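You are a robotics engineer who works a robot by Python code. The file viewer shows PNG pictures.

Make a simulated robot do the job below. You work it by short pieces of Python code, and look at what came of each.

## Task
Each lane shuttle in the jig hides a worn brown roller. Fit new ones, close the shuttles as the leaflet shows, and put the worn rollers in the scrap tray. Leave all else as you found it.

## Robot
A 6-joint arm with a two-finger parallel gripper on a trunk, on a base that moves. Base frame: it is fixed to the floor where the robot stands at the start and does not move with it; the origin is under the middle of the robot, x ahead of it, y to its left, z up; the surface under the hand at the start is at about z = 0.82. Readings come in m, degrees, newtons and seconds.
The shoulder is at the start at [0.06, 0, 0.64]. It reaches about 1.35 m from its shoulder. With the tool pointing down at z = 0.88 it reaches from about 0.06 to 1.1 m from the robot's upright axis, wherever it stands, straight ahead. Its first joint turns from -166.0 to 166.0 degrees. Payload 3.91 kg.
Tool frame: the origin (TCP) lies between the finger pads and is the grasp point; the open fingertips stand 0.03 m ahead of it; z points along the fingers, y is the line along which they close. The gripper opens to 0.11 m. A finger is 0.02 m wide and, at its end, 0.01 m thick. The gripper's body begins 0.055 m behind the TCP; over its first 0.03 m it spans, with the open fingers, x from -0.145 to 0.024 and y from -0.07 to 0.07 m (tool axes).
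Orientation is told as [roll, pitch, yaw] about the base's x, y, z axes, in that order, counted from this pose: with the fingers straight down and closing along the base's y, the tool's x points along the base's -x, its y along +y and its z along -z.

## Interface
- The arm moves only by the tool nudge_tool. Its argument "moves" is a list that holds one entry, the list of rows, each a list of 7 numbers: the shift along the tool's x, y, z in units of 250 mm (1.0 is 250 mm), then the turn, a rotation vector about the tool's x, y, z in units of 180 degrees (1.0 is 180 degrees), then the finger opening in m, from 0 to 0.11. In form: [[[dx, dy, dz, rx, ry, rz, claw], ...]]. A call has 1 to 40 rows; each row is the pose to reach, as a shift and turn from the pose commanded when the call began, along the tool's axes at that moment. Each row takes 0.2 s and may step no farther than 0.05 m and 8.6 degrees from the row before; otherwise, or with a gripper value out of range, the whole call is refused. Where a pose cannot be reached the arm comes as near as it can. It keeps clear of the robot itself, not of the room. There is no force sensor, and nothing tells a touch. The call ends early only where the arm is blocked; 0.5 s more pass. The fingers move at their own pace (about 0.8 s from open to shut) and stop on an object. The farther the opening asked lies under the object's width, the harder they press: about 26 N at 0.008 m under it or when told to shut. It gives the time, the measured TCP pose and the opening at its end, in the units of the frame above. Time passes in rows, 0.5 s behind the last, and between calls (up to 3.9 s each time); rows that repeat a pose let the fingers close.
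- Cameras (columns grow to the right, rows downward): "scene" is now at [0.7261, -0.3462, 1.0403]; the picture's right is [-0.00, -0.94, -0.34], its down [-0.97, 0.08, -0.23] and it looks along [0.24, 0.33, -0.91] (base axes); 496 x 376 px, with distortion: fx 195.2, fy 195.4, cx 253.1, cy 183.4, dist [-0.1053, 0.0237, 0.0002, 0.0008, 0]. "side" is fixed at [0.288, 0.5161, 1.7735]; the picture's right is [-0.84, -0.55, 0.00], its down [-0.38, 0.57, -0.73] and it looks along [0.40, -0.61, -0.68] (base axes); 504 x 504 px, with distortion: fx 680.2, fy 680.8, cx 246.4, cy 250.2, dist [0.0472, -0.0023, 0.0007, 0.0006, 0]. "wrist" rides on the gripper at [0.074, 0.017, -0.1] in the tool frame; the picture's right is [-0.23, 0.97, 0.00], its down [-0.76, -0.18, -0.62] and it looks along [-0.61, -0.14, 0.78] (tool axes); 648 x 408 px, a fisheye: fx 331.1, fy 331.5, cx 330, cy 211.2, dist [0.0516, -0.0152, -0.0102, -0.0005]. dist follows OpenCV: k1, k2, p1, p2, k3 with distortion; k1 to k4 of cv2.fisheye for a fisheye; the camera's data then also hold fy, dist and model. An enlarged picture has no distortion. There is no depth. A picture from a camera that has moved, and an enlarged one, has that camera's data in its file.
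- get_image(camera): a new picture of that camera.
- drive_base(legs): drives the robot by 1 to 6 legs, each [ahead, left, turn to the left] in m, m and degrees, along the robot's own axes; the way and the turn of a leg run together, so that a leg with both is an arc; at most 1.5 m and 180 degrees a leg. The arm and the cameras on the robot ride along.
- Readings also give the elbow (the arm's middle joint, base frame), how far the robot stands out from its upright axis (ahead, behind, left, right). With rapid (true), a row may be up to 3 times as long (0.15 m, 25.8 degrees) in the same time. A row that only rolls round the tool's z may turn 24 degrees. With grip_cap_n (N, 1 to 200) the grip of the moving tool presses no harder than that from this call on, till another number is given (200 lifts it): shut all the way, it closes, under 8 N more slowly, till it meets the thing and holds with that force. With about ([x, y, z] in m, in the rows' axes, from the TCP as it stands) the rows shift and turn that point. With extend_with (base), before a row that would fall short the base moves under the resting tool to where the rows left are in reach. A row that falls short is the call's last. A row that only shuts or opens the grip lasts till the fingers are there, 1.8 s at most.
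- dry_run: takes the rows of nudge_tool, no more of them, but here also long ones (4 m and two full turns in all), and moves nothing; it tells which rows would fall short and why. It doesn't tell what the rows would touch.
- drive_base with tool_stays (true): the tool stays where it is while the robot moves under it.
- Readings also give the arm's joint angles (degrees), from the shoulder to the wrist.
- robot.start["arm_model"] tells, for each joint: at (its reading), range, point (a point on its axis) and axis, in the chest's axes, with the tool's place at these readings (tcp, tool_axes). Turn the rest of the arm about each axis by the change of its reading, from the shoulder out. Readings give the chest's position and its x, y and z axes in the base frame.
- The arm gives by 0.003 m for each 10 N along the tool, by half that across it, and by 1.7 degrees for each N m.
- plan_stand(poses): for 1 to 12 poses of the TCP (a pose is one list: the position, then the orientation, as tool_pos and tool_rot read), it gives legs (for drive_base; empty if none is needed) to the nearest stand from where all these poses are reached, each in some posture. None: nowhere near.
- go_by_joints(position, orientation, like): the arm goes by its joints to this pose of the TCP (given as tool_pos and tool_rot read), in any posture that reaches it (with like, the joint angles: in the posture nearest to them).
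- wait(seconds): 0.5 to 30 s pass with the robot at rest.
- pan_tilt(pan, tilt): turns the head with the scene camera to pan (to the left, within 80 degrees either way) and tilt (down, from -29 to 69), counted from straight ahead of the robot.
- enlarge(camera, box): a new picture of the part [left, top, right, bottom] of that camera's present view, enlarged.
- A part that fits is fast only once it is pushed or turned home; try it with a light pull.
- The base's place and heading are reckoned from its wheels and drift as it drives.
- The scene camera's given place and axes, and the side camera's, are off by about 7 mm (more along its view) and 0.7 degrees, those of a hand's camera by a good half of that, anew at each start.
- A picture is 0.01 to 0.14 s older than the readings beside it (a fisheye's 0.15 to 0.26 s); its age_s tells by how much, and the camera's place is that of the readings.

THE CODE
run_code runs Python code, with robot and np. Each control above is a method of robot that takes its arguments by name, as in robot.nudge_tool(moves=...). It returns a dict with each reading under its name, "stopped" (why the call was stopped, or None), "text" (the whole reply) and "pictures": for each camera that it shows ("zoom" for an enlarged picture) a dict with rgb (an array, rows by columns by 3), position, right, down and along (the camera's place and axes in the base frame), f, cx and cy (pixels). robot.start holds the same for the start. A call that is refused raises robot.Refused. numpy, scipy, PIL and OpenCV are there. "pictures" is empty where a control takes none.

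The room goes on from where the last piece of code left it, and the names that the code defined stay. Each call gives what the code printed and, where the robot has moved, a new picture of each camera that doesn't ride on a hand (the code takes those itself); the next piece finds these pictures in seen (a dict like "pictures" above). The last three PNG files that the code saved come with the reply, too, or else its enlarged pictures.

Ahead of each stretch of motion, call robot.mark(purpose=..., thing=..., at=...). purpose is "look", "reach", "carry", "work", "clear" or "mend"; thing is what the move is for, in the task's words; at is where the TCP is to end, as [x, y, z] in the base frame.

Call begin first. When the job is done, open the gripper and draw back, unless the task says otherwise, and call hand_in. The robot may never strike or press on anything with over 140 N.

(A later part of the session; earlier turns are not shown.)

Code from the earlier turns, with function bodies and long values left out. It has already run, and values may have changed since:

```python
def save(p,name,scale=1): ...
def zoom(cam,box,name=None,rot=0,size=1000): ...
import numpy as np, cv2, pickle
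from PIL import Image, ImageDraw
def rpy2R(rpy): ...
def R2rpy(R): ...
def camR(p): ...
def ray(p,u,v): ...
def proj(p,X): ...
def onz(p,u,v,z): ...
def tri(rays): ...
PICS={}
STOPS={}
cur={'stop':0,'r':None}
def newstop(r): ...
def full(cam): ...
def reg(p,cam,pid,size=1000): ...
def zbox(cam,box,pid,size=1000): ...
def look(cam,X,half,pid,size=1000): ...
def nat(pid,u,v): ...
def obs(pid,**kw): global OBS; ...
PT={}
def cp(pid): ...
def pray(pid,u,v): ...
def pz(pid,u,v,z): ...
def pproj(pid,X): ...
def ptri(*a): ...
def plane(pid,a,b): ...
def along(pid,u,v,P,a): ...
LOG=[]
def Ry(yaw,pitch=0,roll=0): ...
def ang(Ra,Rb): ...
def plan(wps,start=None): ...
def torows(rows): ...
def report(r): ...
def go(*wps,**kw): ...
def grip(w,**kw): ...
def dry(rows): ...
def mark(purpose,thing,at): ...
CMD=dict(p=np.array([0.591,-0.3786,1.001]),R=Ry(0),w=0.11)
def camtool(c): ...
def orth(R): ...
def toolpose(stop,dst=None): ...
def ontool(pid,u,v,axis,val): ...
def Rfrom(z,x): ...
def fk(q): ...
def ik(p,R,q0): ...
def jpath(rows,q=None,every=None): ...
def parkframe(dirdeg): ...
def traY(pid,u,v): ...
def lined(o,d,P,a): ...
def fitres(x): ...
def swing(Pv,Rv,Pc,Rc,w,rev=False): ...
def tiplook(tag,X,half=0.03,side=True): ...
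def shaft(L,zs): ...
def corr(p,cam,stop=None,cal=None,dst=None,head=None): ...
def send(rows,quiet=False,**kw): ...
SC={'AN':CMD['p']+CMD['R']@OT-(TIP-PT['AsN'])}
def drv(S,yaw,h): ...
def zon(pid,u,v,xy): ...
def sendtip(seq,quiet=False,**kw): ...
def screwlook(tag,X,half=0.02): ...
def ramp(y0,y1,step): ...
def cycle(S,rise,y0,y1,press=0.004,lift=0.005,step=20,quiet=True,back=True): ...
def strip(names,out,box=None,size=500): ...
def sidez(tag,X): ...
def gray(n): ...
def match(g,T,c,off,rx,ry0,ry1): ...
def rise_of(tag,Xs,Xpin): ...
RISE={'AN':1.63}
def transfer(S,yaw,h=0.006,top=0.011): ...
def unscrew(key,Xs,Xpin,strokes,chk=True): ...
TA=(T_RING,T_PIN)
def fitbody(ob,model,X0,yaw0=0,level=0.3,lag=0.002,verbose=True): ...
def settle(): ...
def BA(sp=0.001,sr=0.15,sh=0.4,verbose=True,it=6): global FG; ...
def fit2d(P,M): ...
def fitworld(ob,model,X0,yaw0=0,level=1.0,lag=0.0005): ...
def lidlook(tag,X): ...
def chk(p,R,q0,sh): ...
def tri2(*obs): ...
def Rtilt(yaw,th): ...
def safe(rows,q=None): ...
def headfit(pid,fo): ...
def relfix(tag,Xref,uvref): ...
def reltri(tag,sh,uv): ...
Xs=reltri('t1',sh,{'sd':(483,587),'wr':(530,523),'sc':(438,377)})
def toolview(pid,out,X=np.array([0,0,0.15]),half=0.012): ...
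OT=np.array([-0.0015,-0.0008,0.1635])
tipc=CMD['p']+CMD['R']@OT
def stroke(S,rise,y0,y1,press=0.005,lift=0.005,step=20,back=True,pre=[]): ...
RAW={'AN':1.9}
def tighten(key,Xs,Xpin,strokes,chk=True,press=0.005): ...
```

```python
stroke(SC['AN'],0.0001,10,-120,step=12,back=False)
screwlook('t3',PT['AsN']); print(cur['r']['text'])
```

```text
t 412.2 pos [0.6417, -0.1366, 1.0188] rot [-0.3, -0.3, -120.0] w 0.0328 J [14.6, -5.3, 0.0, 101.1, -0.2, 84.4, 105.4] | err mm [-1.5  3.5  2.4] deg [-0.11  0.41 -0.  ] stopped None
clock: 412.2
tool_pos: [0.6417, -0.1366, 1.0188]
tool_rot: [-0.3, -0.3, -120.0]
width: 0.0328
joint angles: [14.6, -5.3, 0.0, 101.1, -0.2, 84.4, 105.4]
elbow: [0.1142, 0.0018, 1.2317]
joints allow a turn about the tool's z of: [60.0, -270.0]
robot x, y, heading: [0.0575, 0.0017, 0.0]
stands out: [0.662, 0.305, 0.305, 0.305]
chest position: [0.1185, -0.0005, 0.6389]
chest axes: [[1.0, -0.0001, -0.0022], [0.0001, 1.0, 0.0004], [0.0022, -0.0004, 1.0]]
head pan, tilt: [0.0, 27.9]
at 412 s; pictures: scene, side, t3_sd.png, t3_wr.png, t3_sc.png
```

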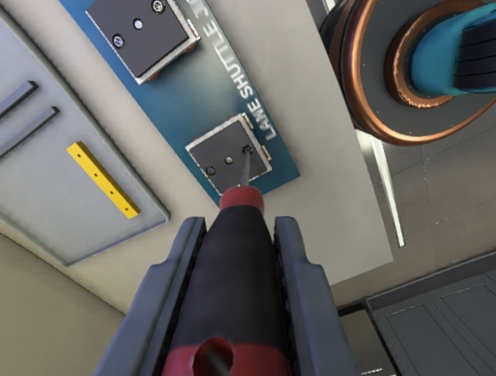

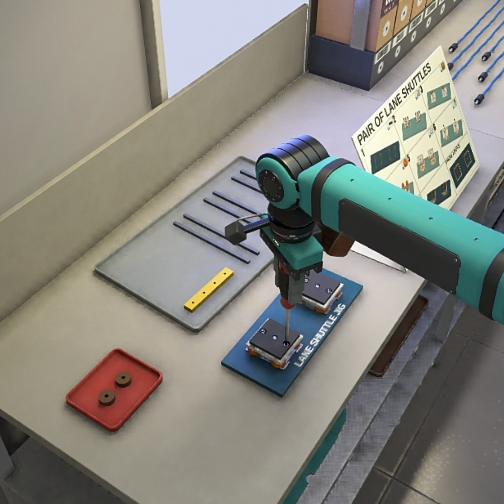

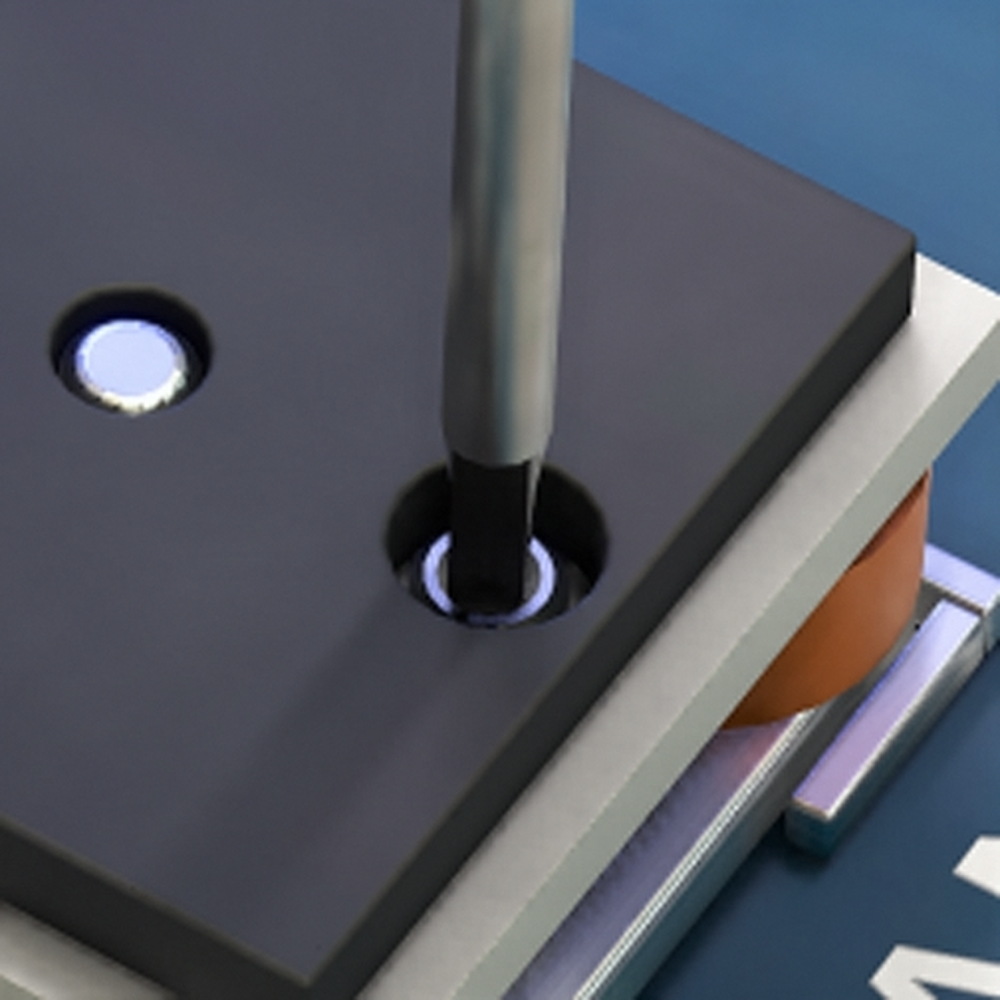

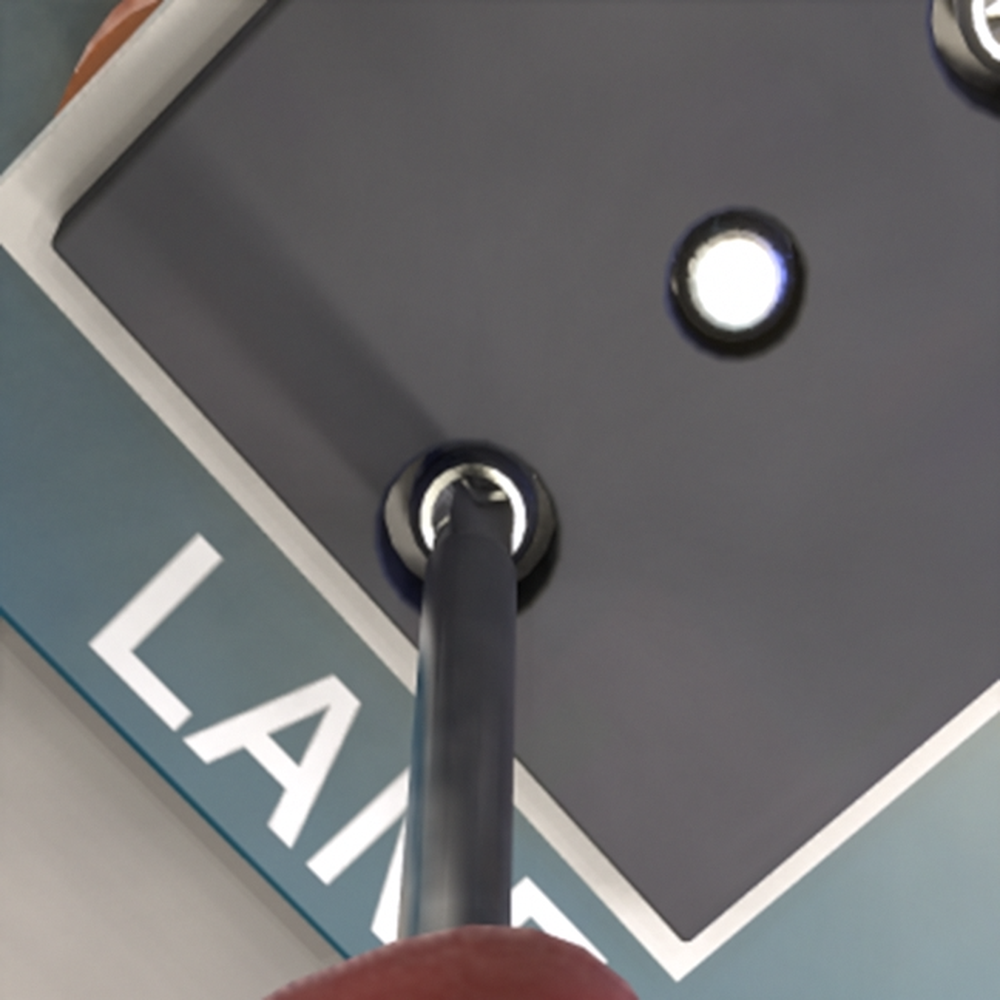

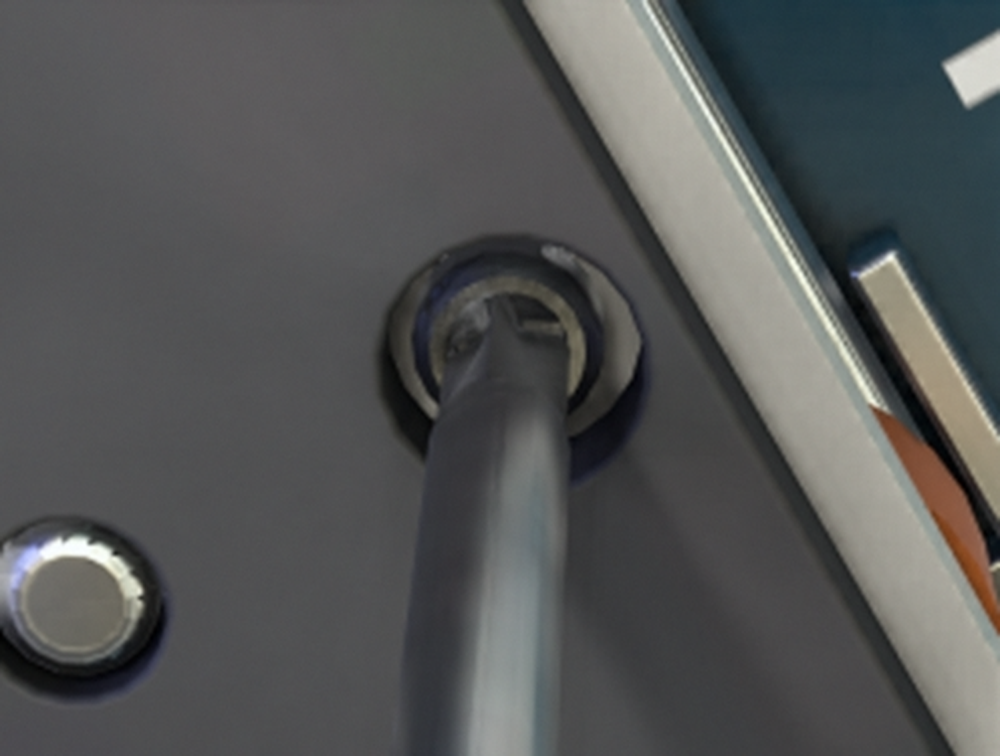

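```python
print(rise_of('t3_sd',PT['AsN'],PT['Apin']))
def more(y1,step=10):
    tip=CMD['p']+CMD['R']@OT
    return sendtip([(tip,y) for y in ramp(CMD['yaw'],y1,step)])
more(-180)
screwlook('t4',PT['AsN']); print(rise_of('t4_sd',PT['AsN'],PT['Apin']))
```

```text
(np.float64(-0.8840486987085548), 0.5901511311531067, 0.9991102814674377, array([489., 577.]), array([131., 351.]))
t 414.3 pos [0.6417, -0.1386, 1.019] rot [-0.1, 0.0, -179.7] w 0.0328 J [15.0, -5.5, 0.0, 101.3, 0.2, 84.1, 164.8] | err mm [-1.6  3.2  2.6] deg [0.1 0.  0.3] stopped None
(np.float64(-0.9760437171941458), 0.6008028984069824, 0.9978745579719543, array([490., 578.]), array([133., 351.]))
at 414 s; pictures: scene, side, t4_sd.png, t4_wr.png, t4_sc.png
```

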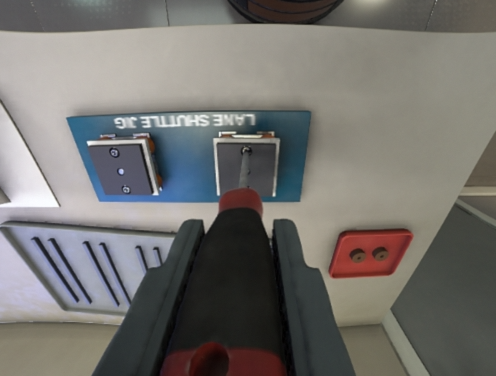

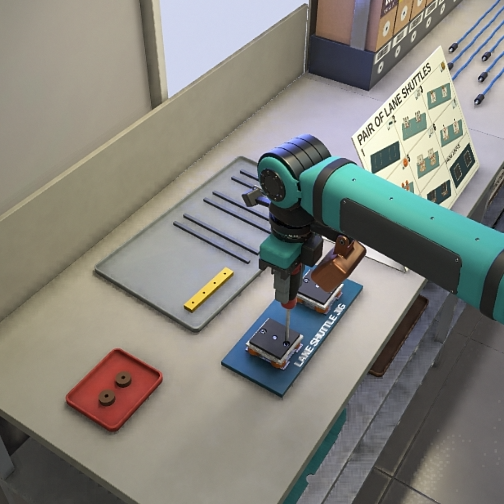

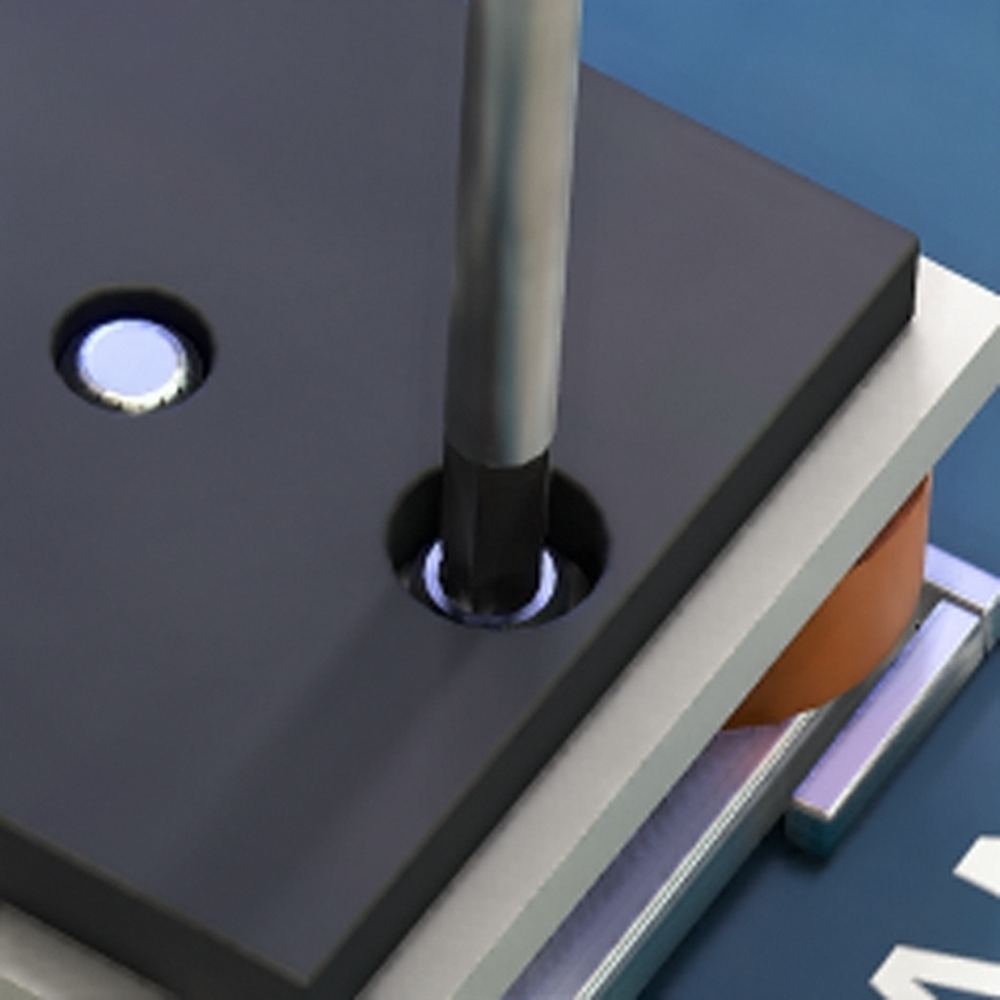

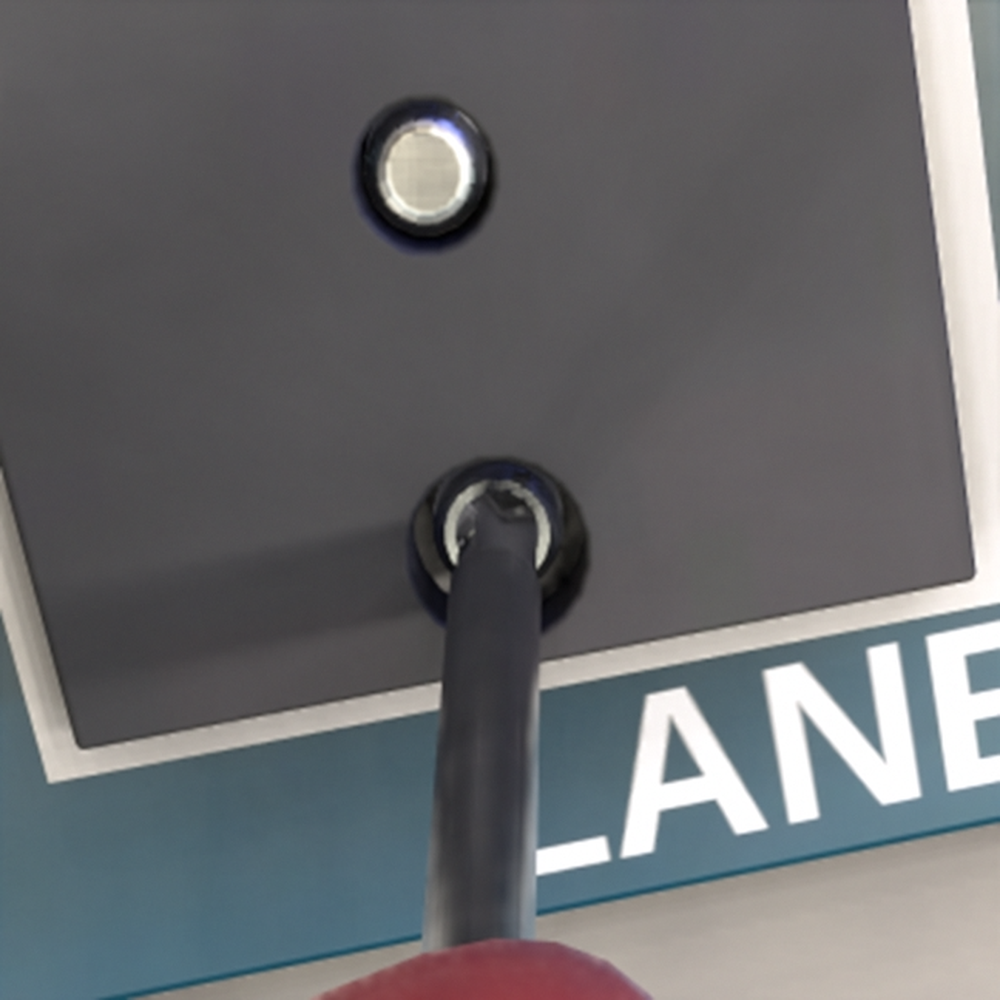

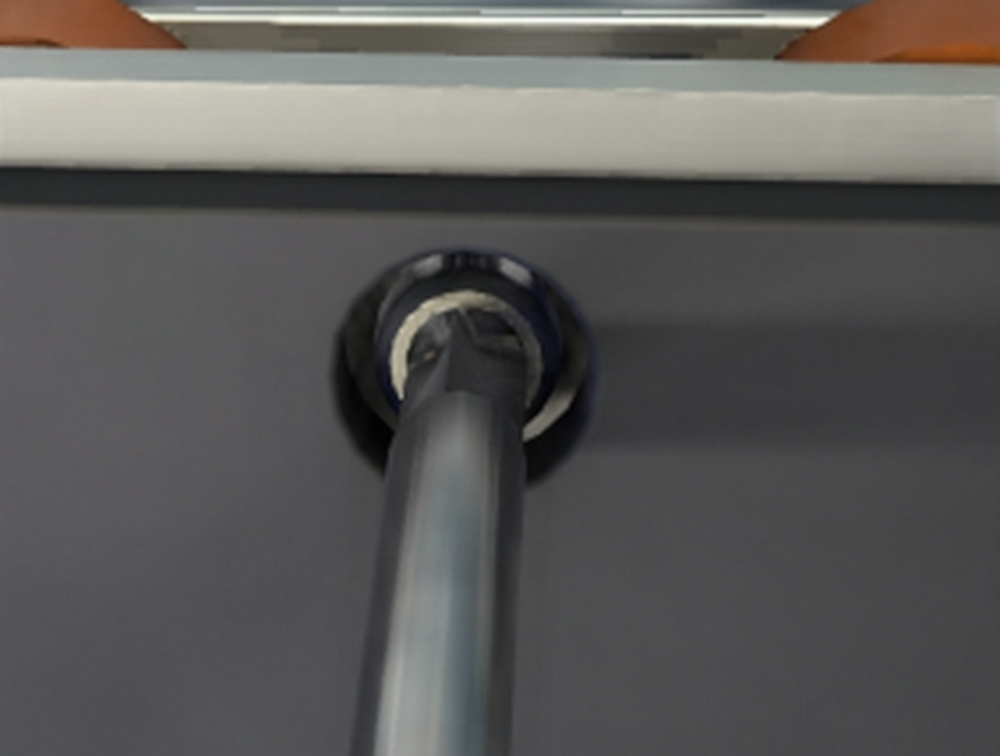

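```python
S=SC['AN']
seq=[(S+[0,0,0.001],-180),(S+[0,0,0.0045],-178)]+[(S+[0,0,0.0045],y) for y in ramp(-178,-80,23)]+[(S+[0,0,0.001],-80),(S+[0,0,-0.004],-80),(S+[0,0,-0.0055],-80)]+[(S+[0,0,-0.0055],y) for y in ramp(-80,-130,8)]
sendtip(seq)
screwlook('t5',PT['AsN']); print(rise_of('t5_sd',PT['AsN'],PT['Apin']))
```

```text
t 419.0 pos [0.6414, -0.138, 1.0173] rot [-0.1, -0.1, -129.3] w 0.0328 J [14.7, -5.4, 0.0, 101.3, 0.0, 84.2, 114.6] | err mm [-1.9  2.4  1.2] deg [-0.01  0.14  0.7 ] stopped None
(np.float64(-0.7920536802229636), 0.6085295677185059, 0.9982349872589111, array([488., 573.]), array([129., 348.]))
at 419 s; pictures: scene, side, t5_sd.png, t5_wr.png, t5_sc.png
```

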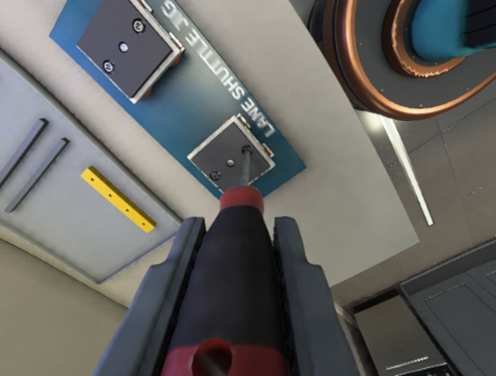

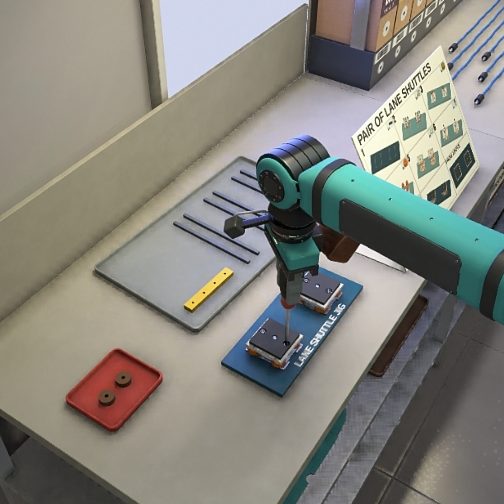

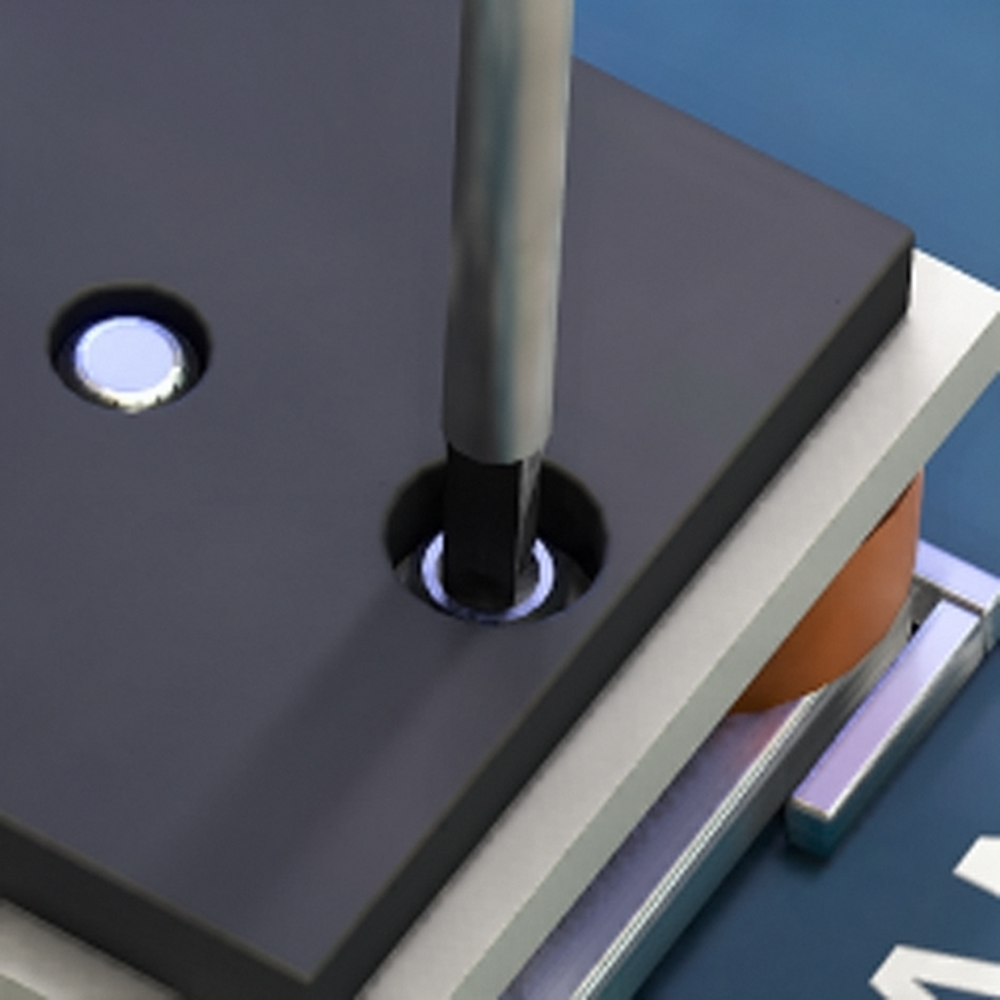

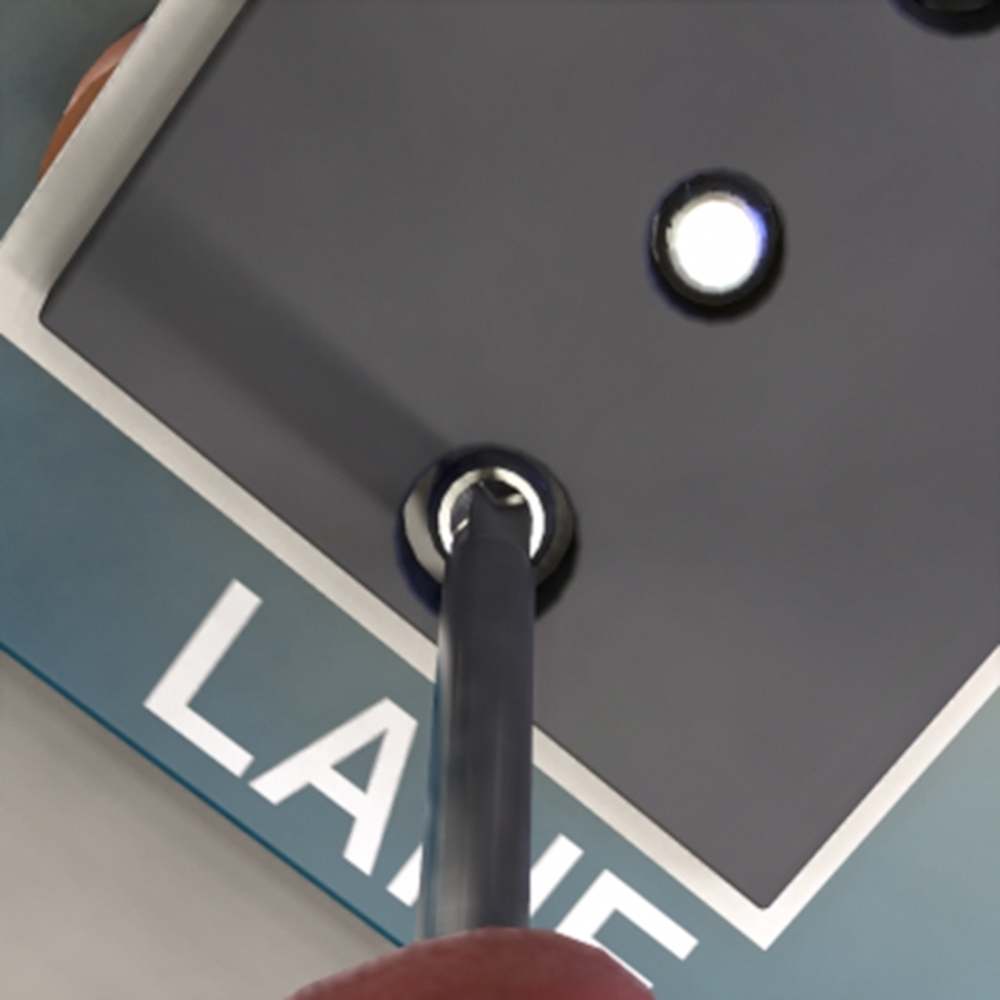

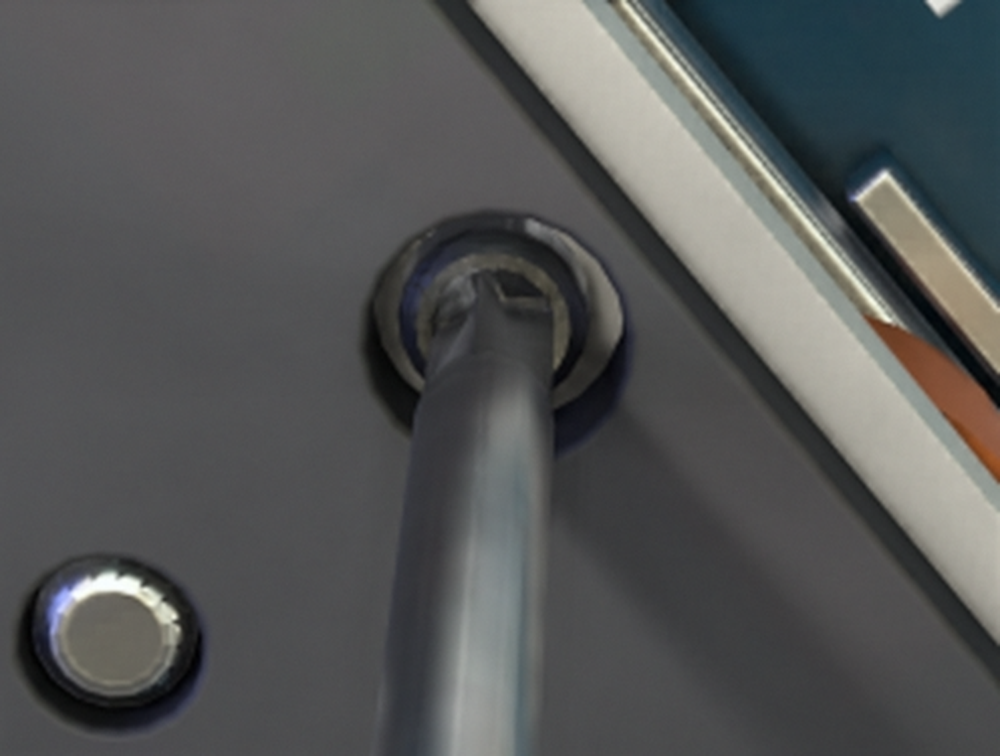

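```python
for s in range(18,25): print(s,STOPS[s]['tool_rot'],[l for l in LOG if l[0]==s][-1][1].get('yaw'))
zbox('scene',[150,240,340,376],'h5')
more(-155,step=6)
screwlook('t6',PT['AsN']); print(rise_of('t6_sd',PT['AsN'],PT['Apin'])); zbox('scene',[150,240,340,376],'h6')
strip(['t5_sc','t6_sc'],'cmp',(300,130,700,530),size=600); strip(['t5_sd','t6_sd'],'cmp2',size=700); strip(['h5','h6'],'cmp3',size=700)
```

```text
18 [0.3, -0.1, -174.8] None
19 [0.3, -0.2, -178.7] None
20 [-0.1, -0.1, -129.3] -129
21 [0.1, 0.2, -44.2] -44
22 [0.4, -0.1, 154.9] 155.0
23 [0.1, -0.2, 155.0] 155
24 [-0.1, 0.0, 151.0] 151
t 420.8 pos [0.6424, -0.1394, 1.0183] rot [-0.3, -0.1, -154.7] w 0.0328 J [14.8, -5.3, 0.0, 101.1, 0.1, 84.3, 139.7] | err mm [-1.1  1.7  2.2] deg [0.23 0.22 0.3 ] stopped None
(np.float64(-0.9704909386108336), 0.6007782220840454, 0.9983445405960083, array([490., 575.]), array([132., 348.]))
at 421 s; pictures: scene, side, cmp.png, cmp2.png, cmp3.png
```

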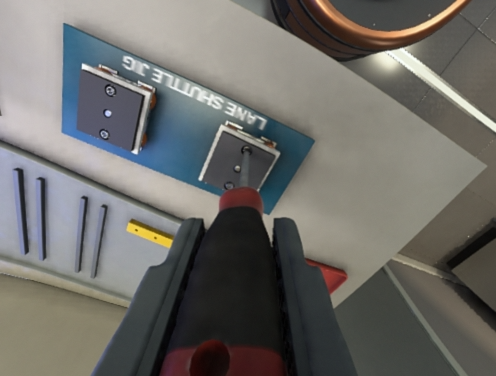

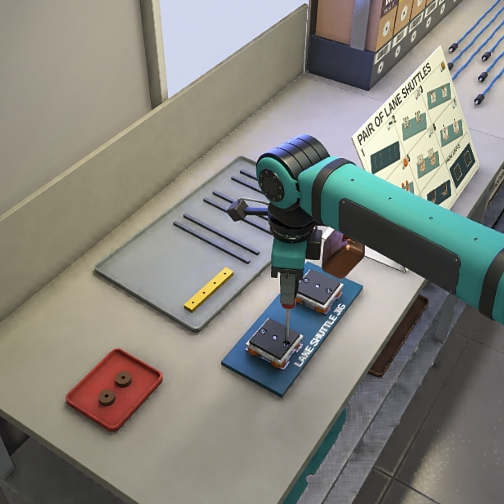

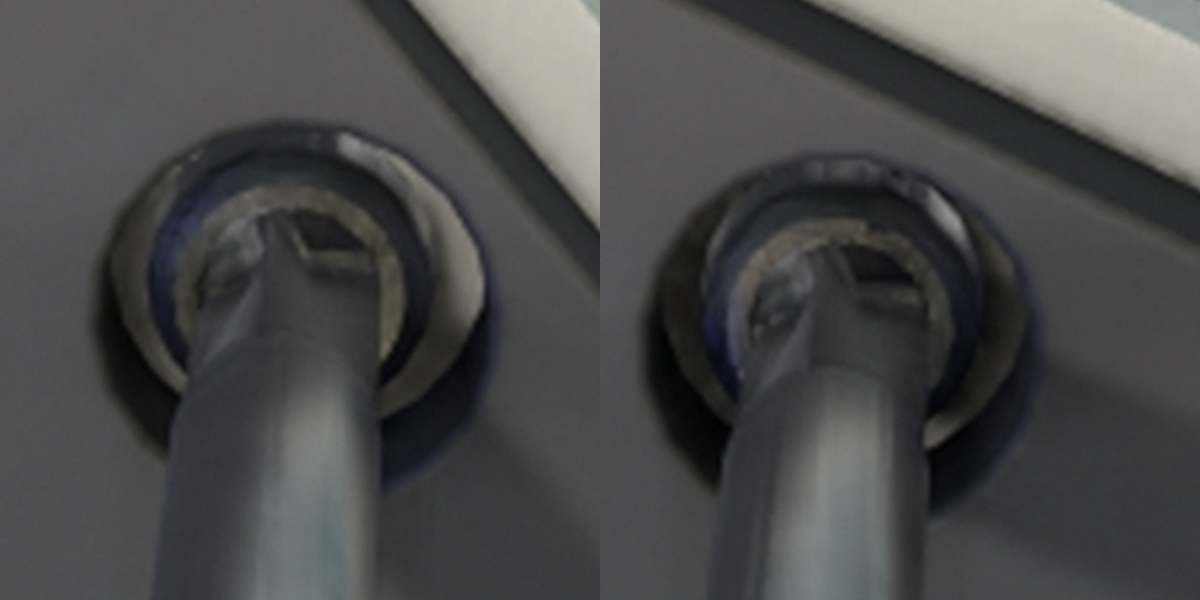

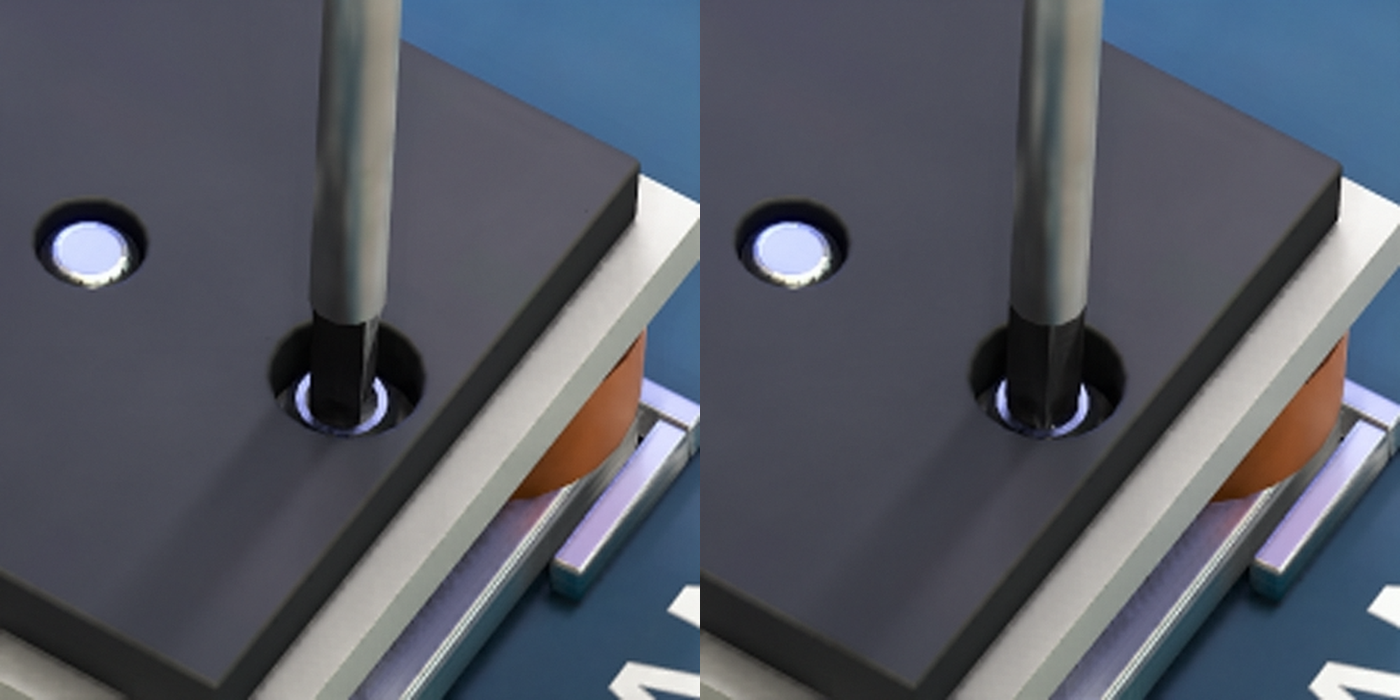

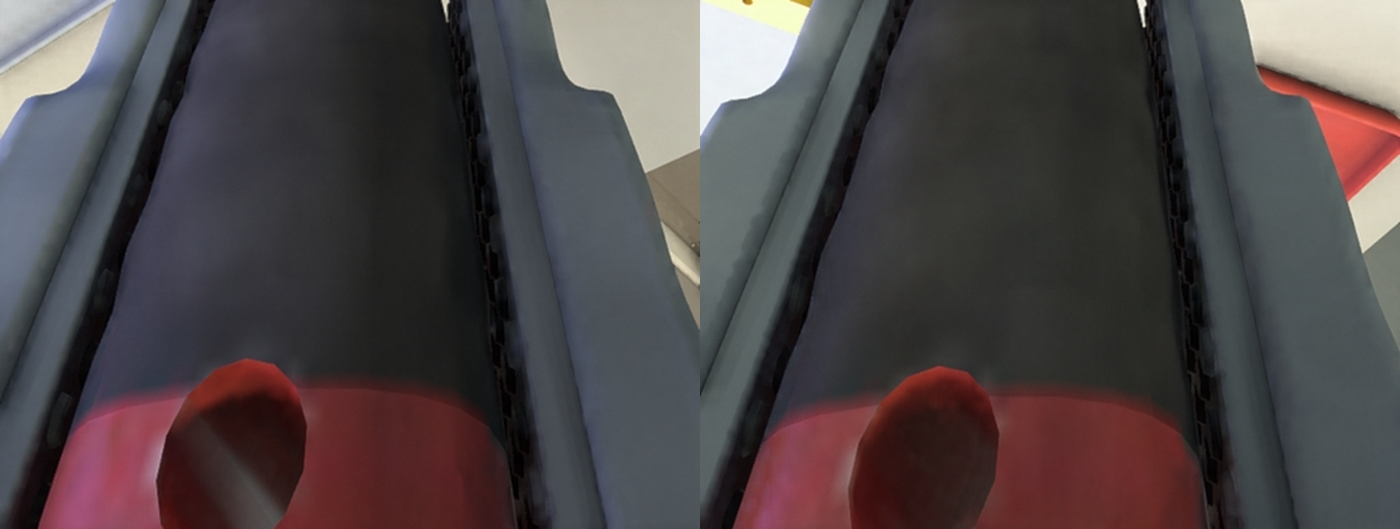

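```python
print([k for k,v in PICS.items() if 14<=v['stop']<=23])
for k in ('e2_sd','e3_sd','e4_sd','e5_sd','e6_sd','t3_sd','t4_sd','t5_sd','t6_sd'): print(k,rise_of(k,PT['AsN'],PT['Apin']))
def crop(pid,c,h=130,size=650):
    return Image.open(pid+'.png').crop((c[0]-h,c[1]-h,c[0]+h,c[1]+h)).resize((size,size),Image.BICUBIC)
def hs(ims,out):
    W=Image.new('RGB',(sum(i.width for i in ims),max(i.height for i in ims))); x=0
    for i in ims: W.paste(i,(x,0)); x+=i.width
    W.save(out+'.png')
hs([crop('e2_sd',(500,540)),crop('e3_sd',(500,540)),crop('t6_sd',(500,540))],'cmp')
strip([k for k in ('e2_wr','e3_wr','t6_wr')],'cmp2',(300,300,700,700),size=650)
```

```text
['p_wr', 'p_sc', 'p_wr2', 'p_sc2', 'c_wr', 'c_sc2', 'e1_sc', 'e1_sd', 'e1f_sc', 'e2_sd', 'e2_wr', 'e2_sc', 'e3_sd', 'e3_wr', 'e3_sc', 'e4_sd', 'e4_wr', 'e4_sc', 'e5_sd', 'e5_wr', 'e5_sc', 'e6_sd', 'e6_wr', 'e6_sc']
e2_sd (np.float64(-0.4883047318496289), 0.6319901347160339, 0.997964084148407, array([499., 572.]), array([132., 350.]))
e3_sd (np.float64(-0.6611892116541868), 0.6533180475234985, 0.9992567896842957, array([498., 575.]), array([131., 351.]))
e4_sd (np.float64(-0.48275195326631665), 0.5903177857398987, 0.9981635808944702, array([499., 578.]), array([131., 356.]))
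e5_sd (np.float64(-0.22897801214279218), 0.5924269556999207, 0.9988036751747131, array([489., 574.]), array([122., 355.]))
e6_sd (np.float64(-0.22897801214279218), 0.9424251317977905, 0.9988394379615784, array([489., 573.]), array([122., 354.]))
t3_sd (np.float64(-0.8840486987085548), 0.5901511311531067, 0.9991102814674377, array([489., 577.]), array([131., 351.]))
t4_sd (np.float64(-0.9760437171941458), 0.6008028984069824, 0.9978745579719543, array([490., 578.]), array([133., 351.]))
t5_sd (np.float64(-0.7920536802229636), 0.6085295677185059, 0.9982349872589111, array([488., 573.]), array([129., 348.]))
t6_sd (np.float64(-0.9704909386108336), 0.6007782220840454, 0.9983445405960083, array([490., 575.]), array([132., 348.]))
at 421 s; pictures: cmp.png, cmp2.png
```

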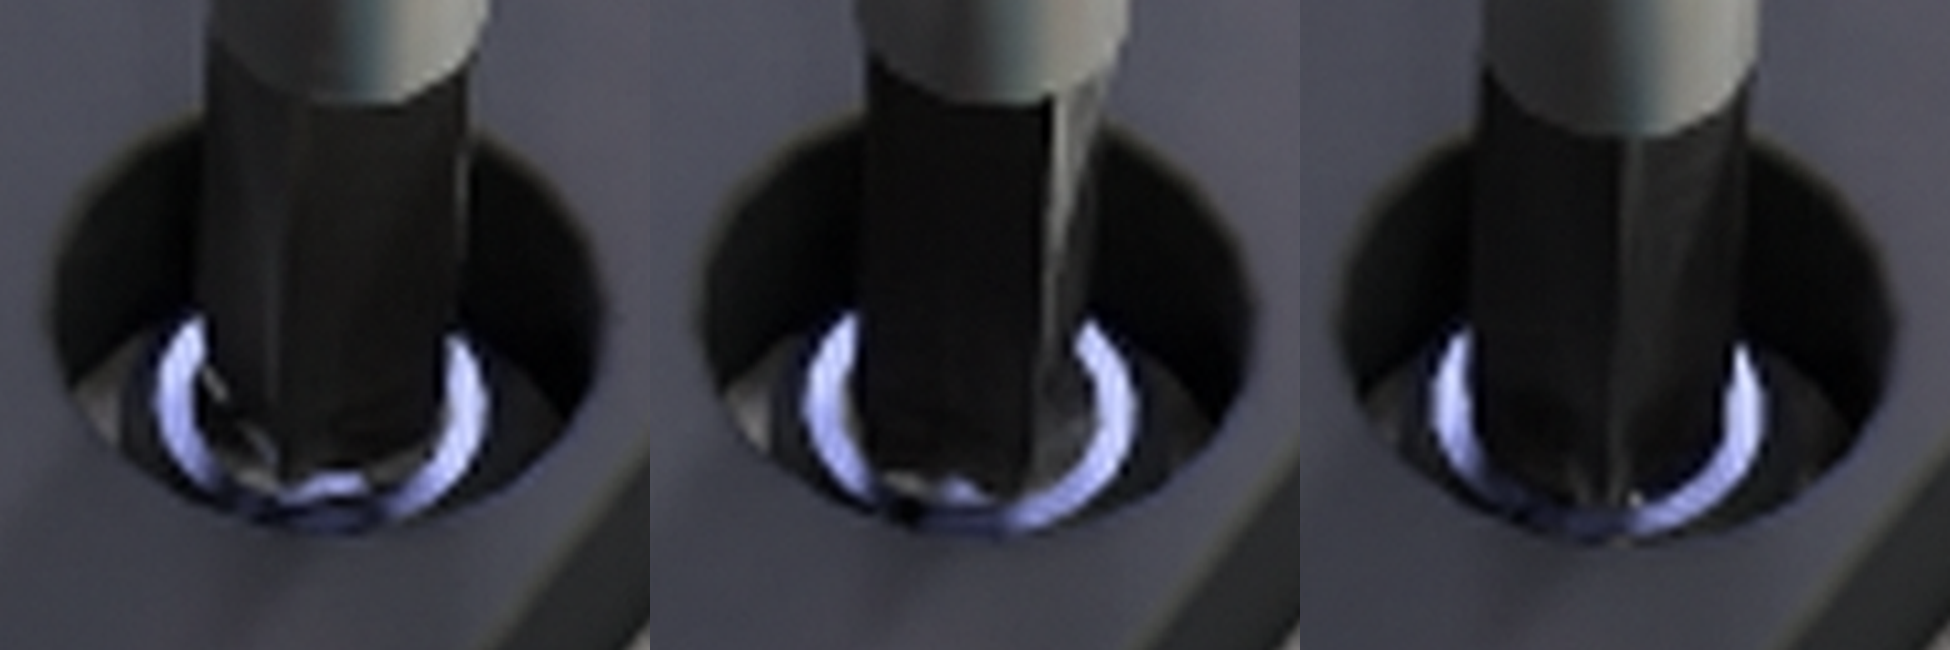

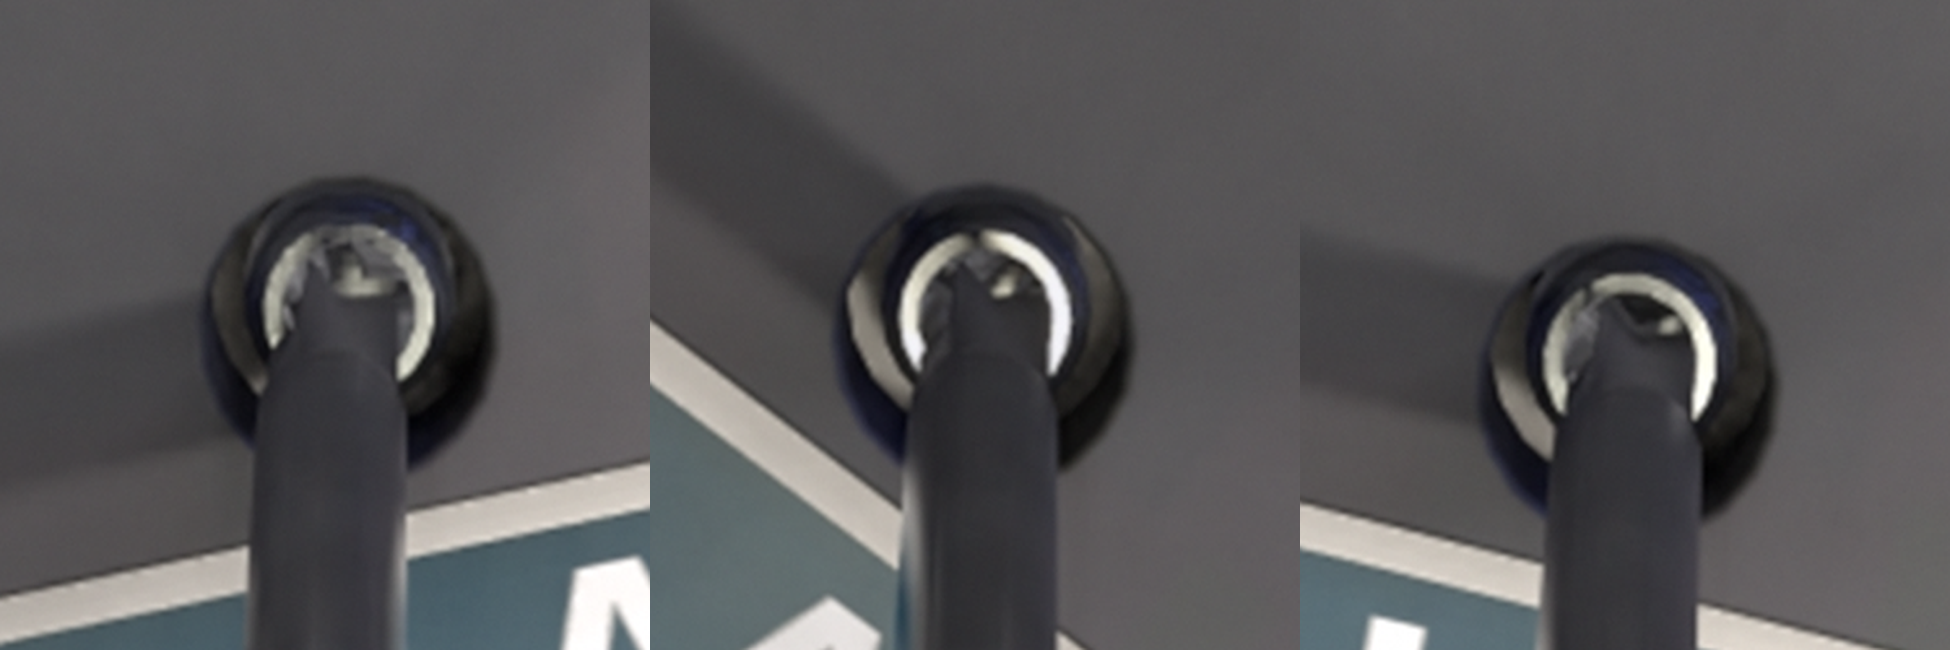

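```python
more(-183,step=6)
screwlook('t7',PT['AsN']); zbox('scene',[150,240,340,376],'h7')
strip(['t6_sc','t7_sc'],'cmp',(300,130,700,530),size=600); hs([crop('t6_sd',(500,540)),crop('t7_sd',(500,540))],'cmp2'); strip(['h6','h7'],'cmp3',size=700)
```

```text
t 422.7 pos [0.6403, -0.1386, 1.0187] rot [-0.3, 0.1, 177.3] w 0.0328 J [15.0, -5.5, 0.0, 101.3, 0.2, 84.0, 167.7] | err mm [-2.9  3.3  2.6] deg [ 0.29 -0.11  0.3 ] stopped None
at 423 s; pictures: scene, side, cmp.png, cmp2.png, cmp3.png
```

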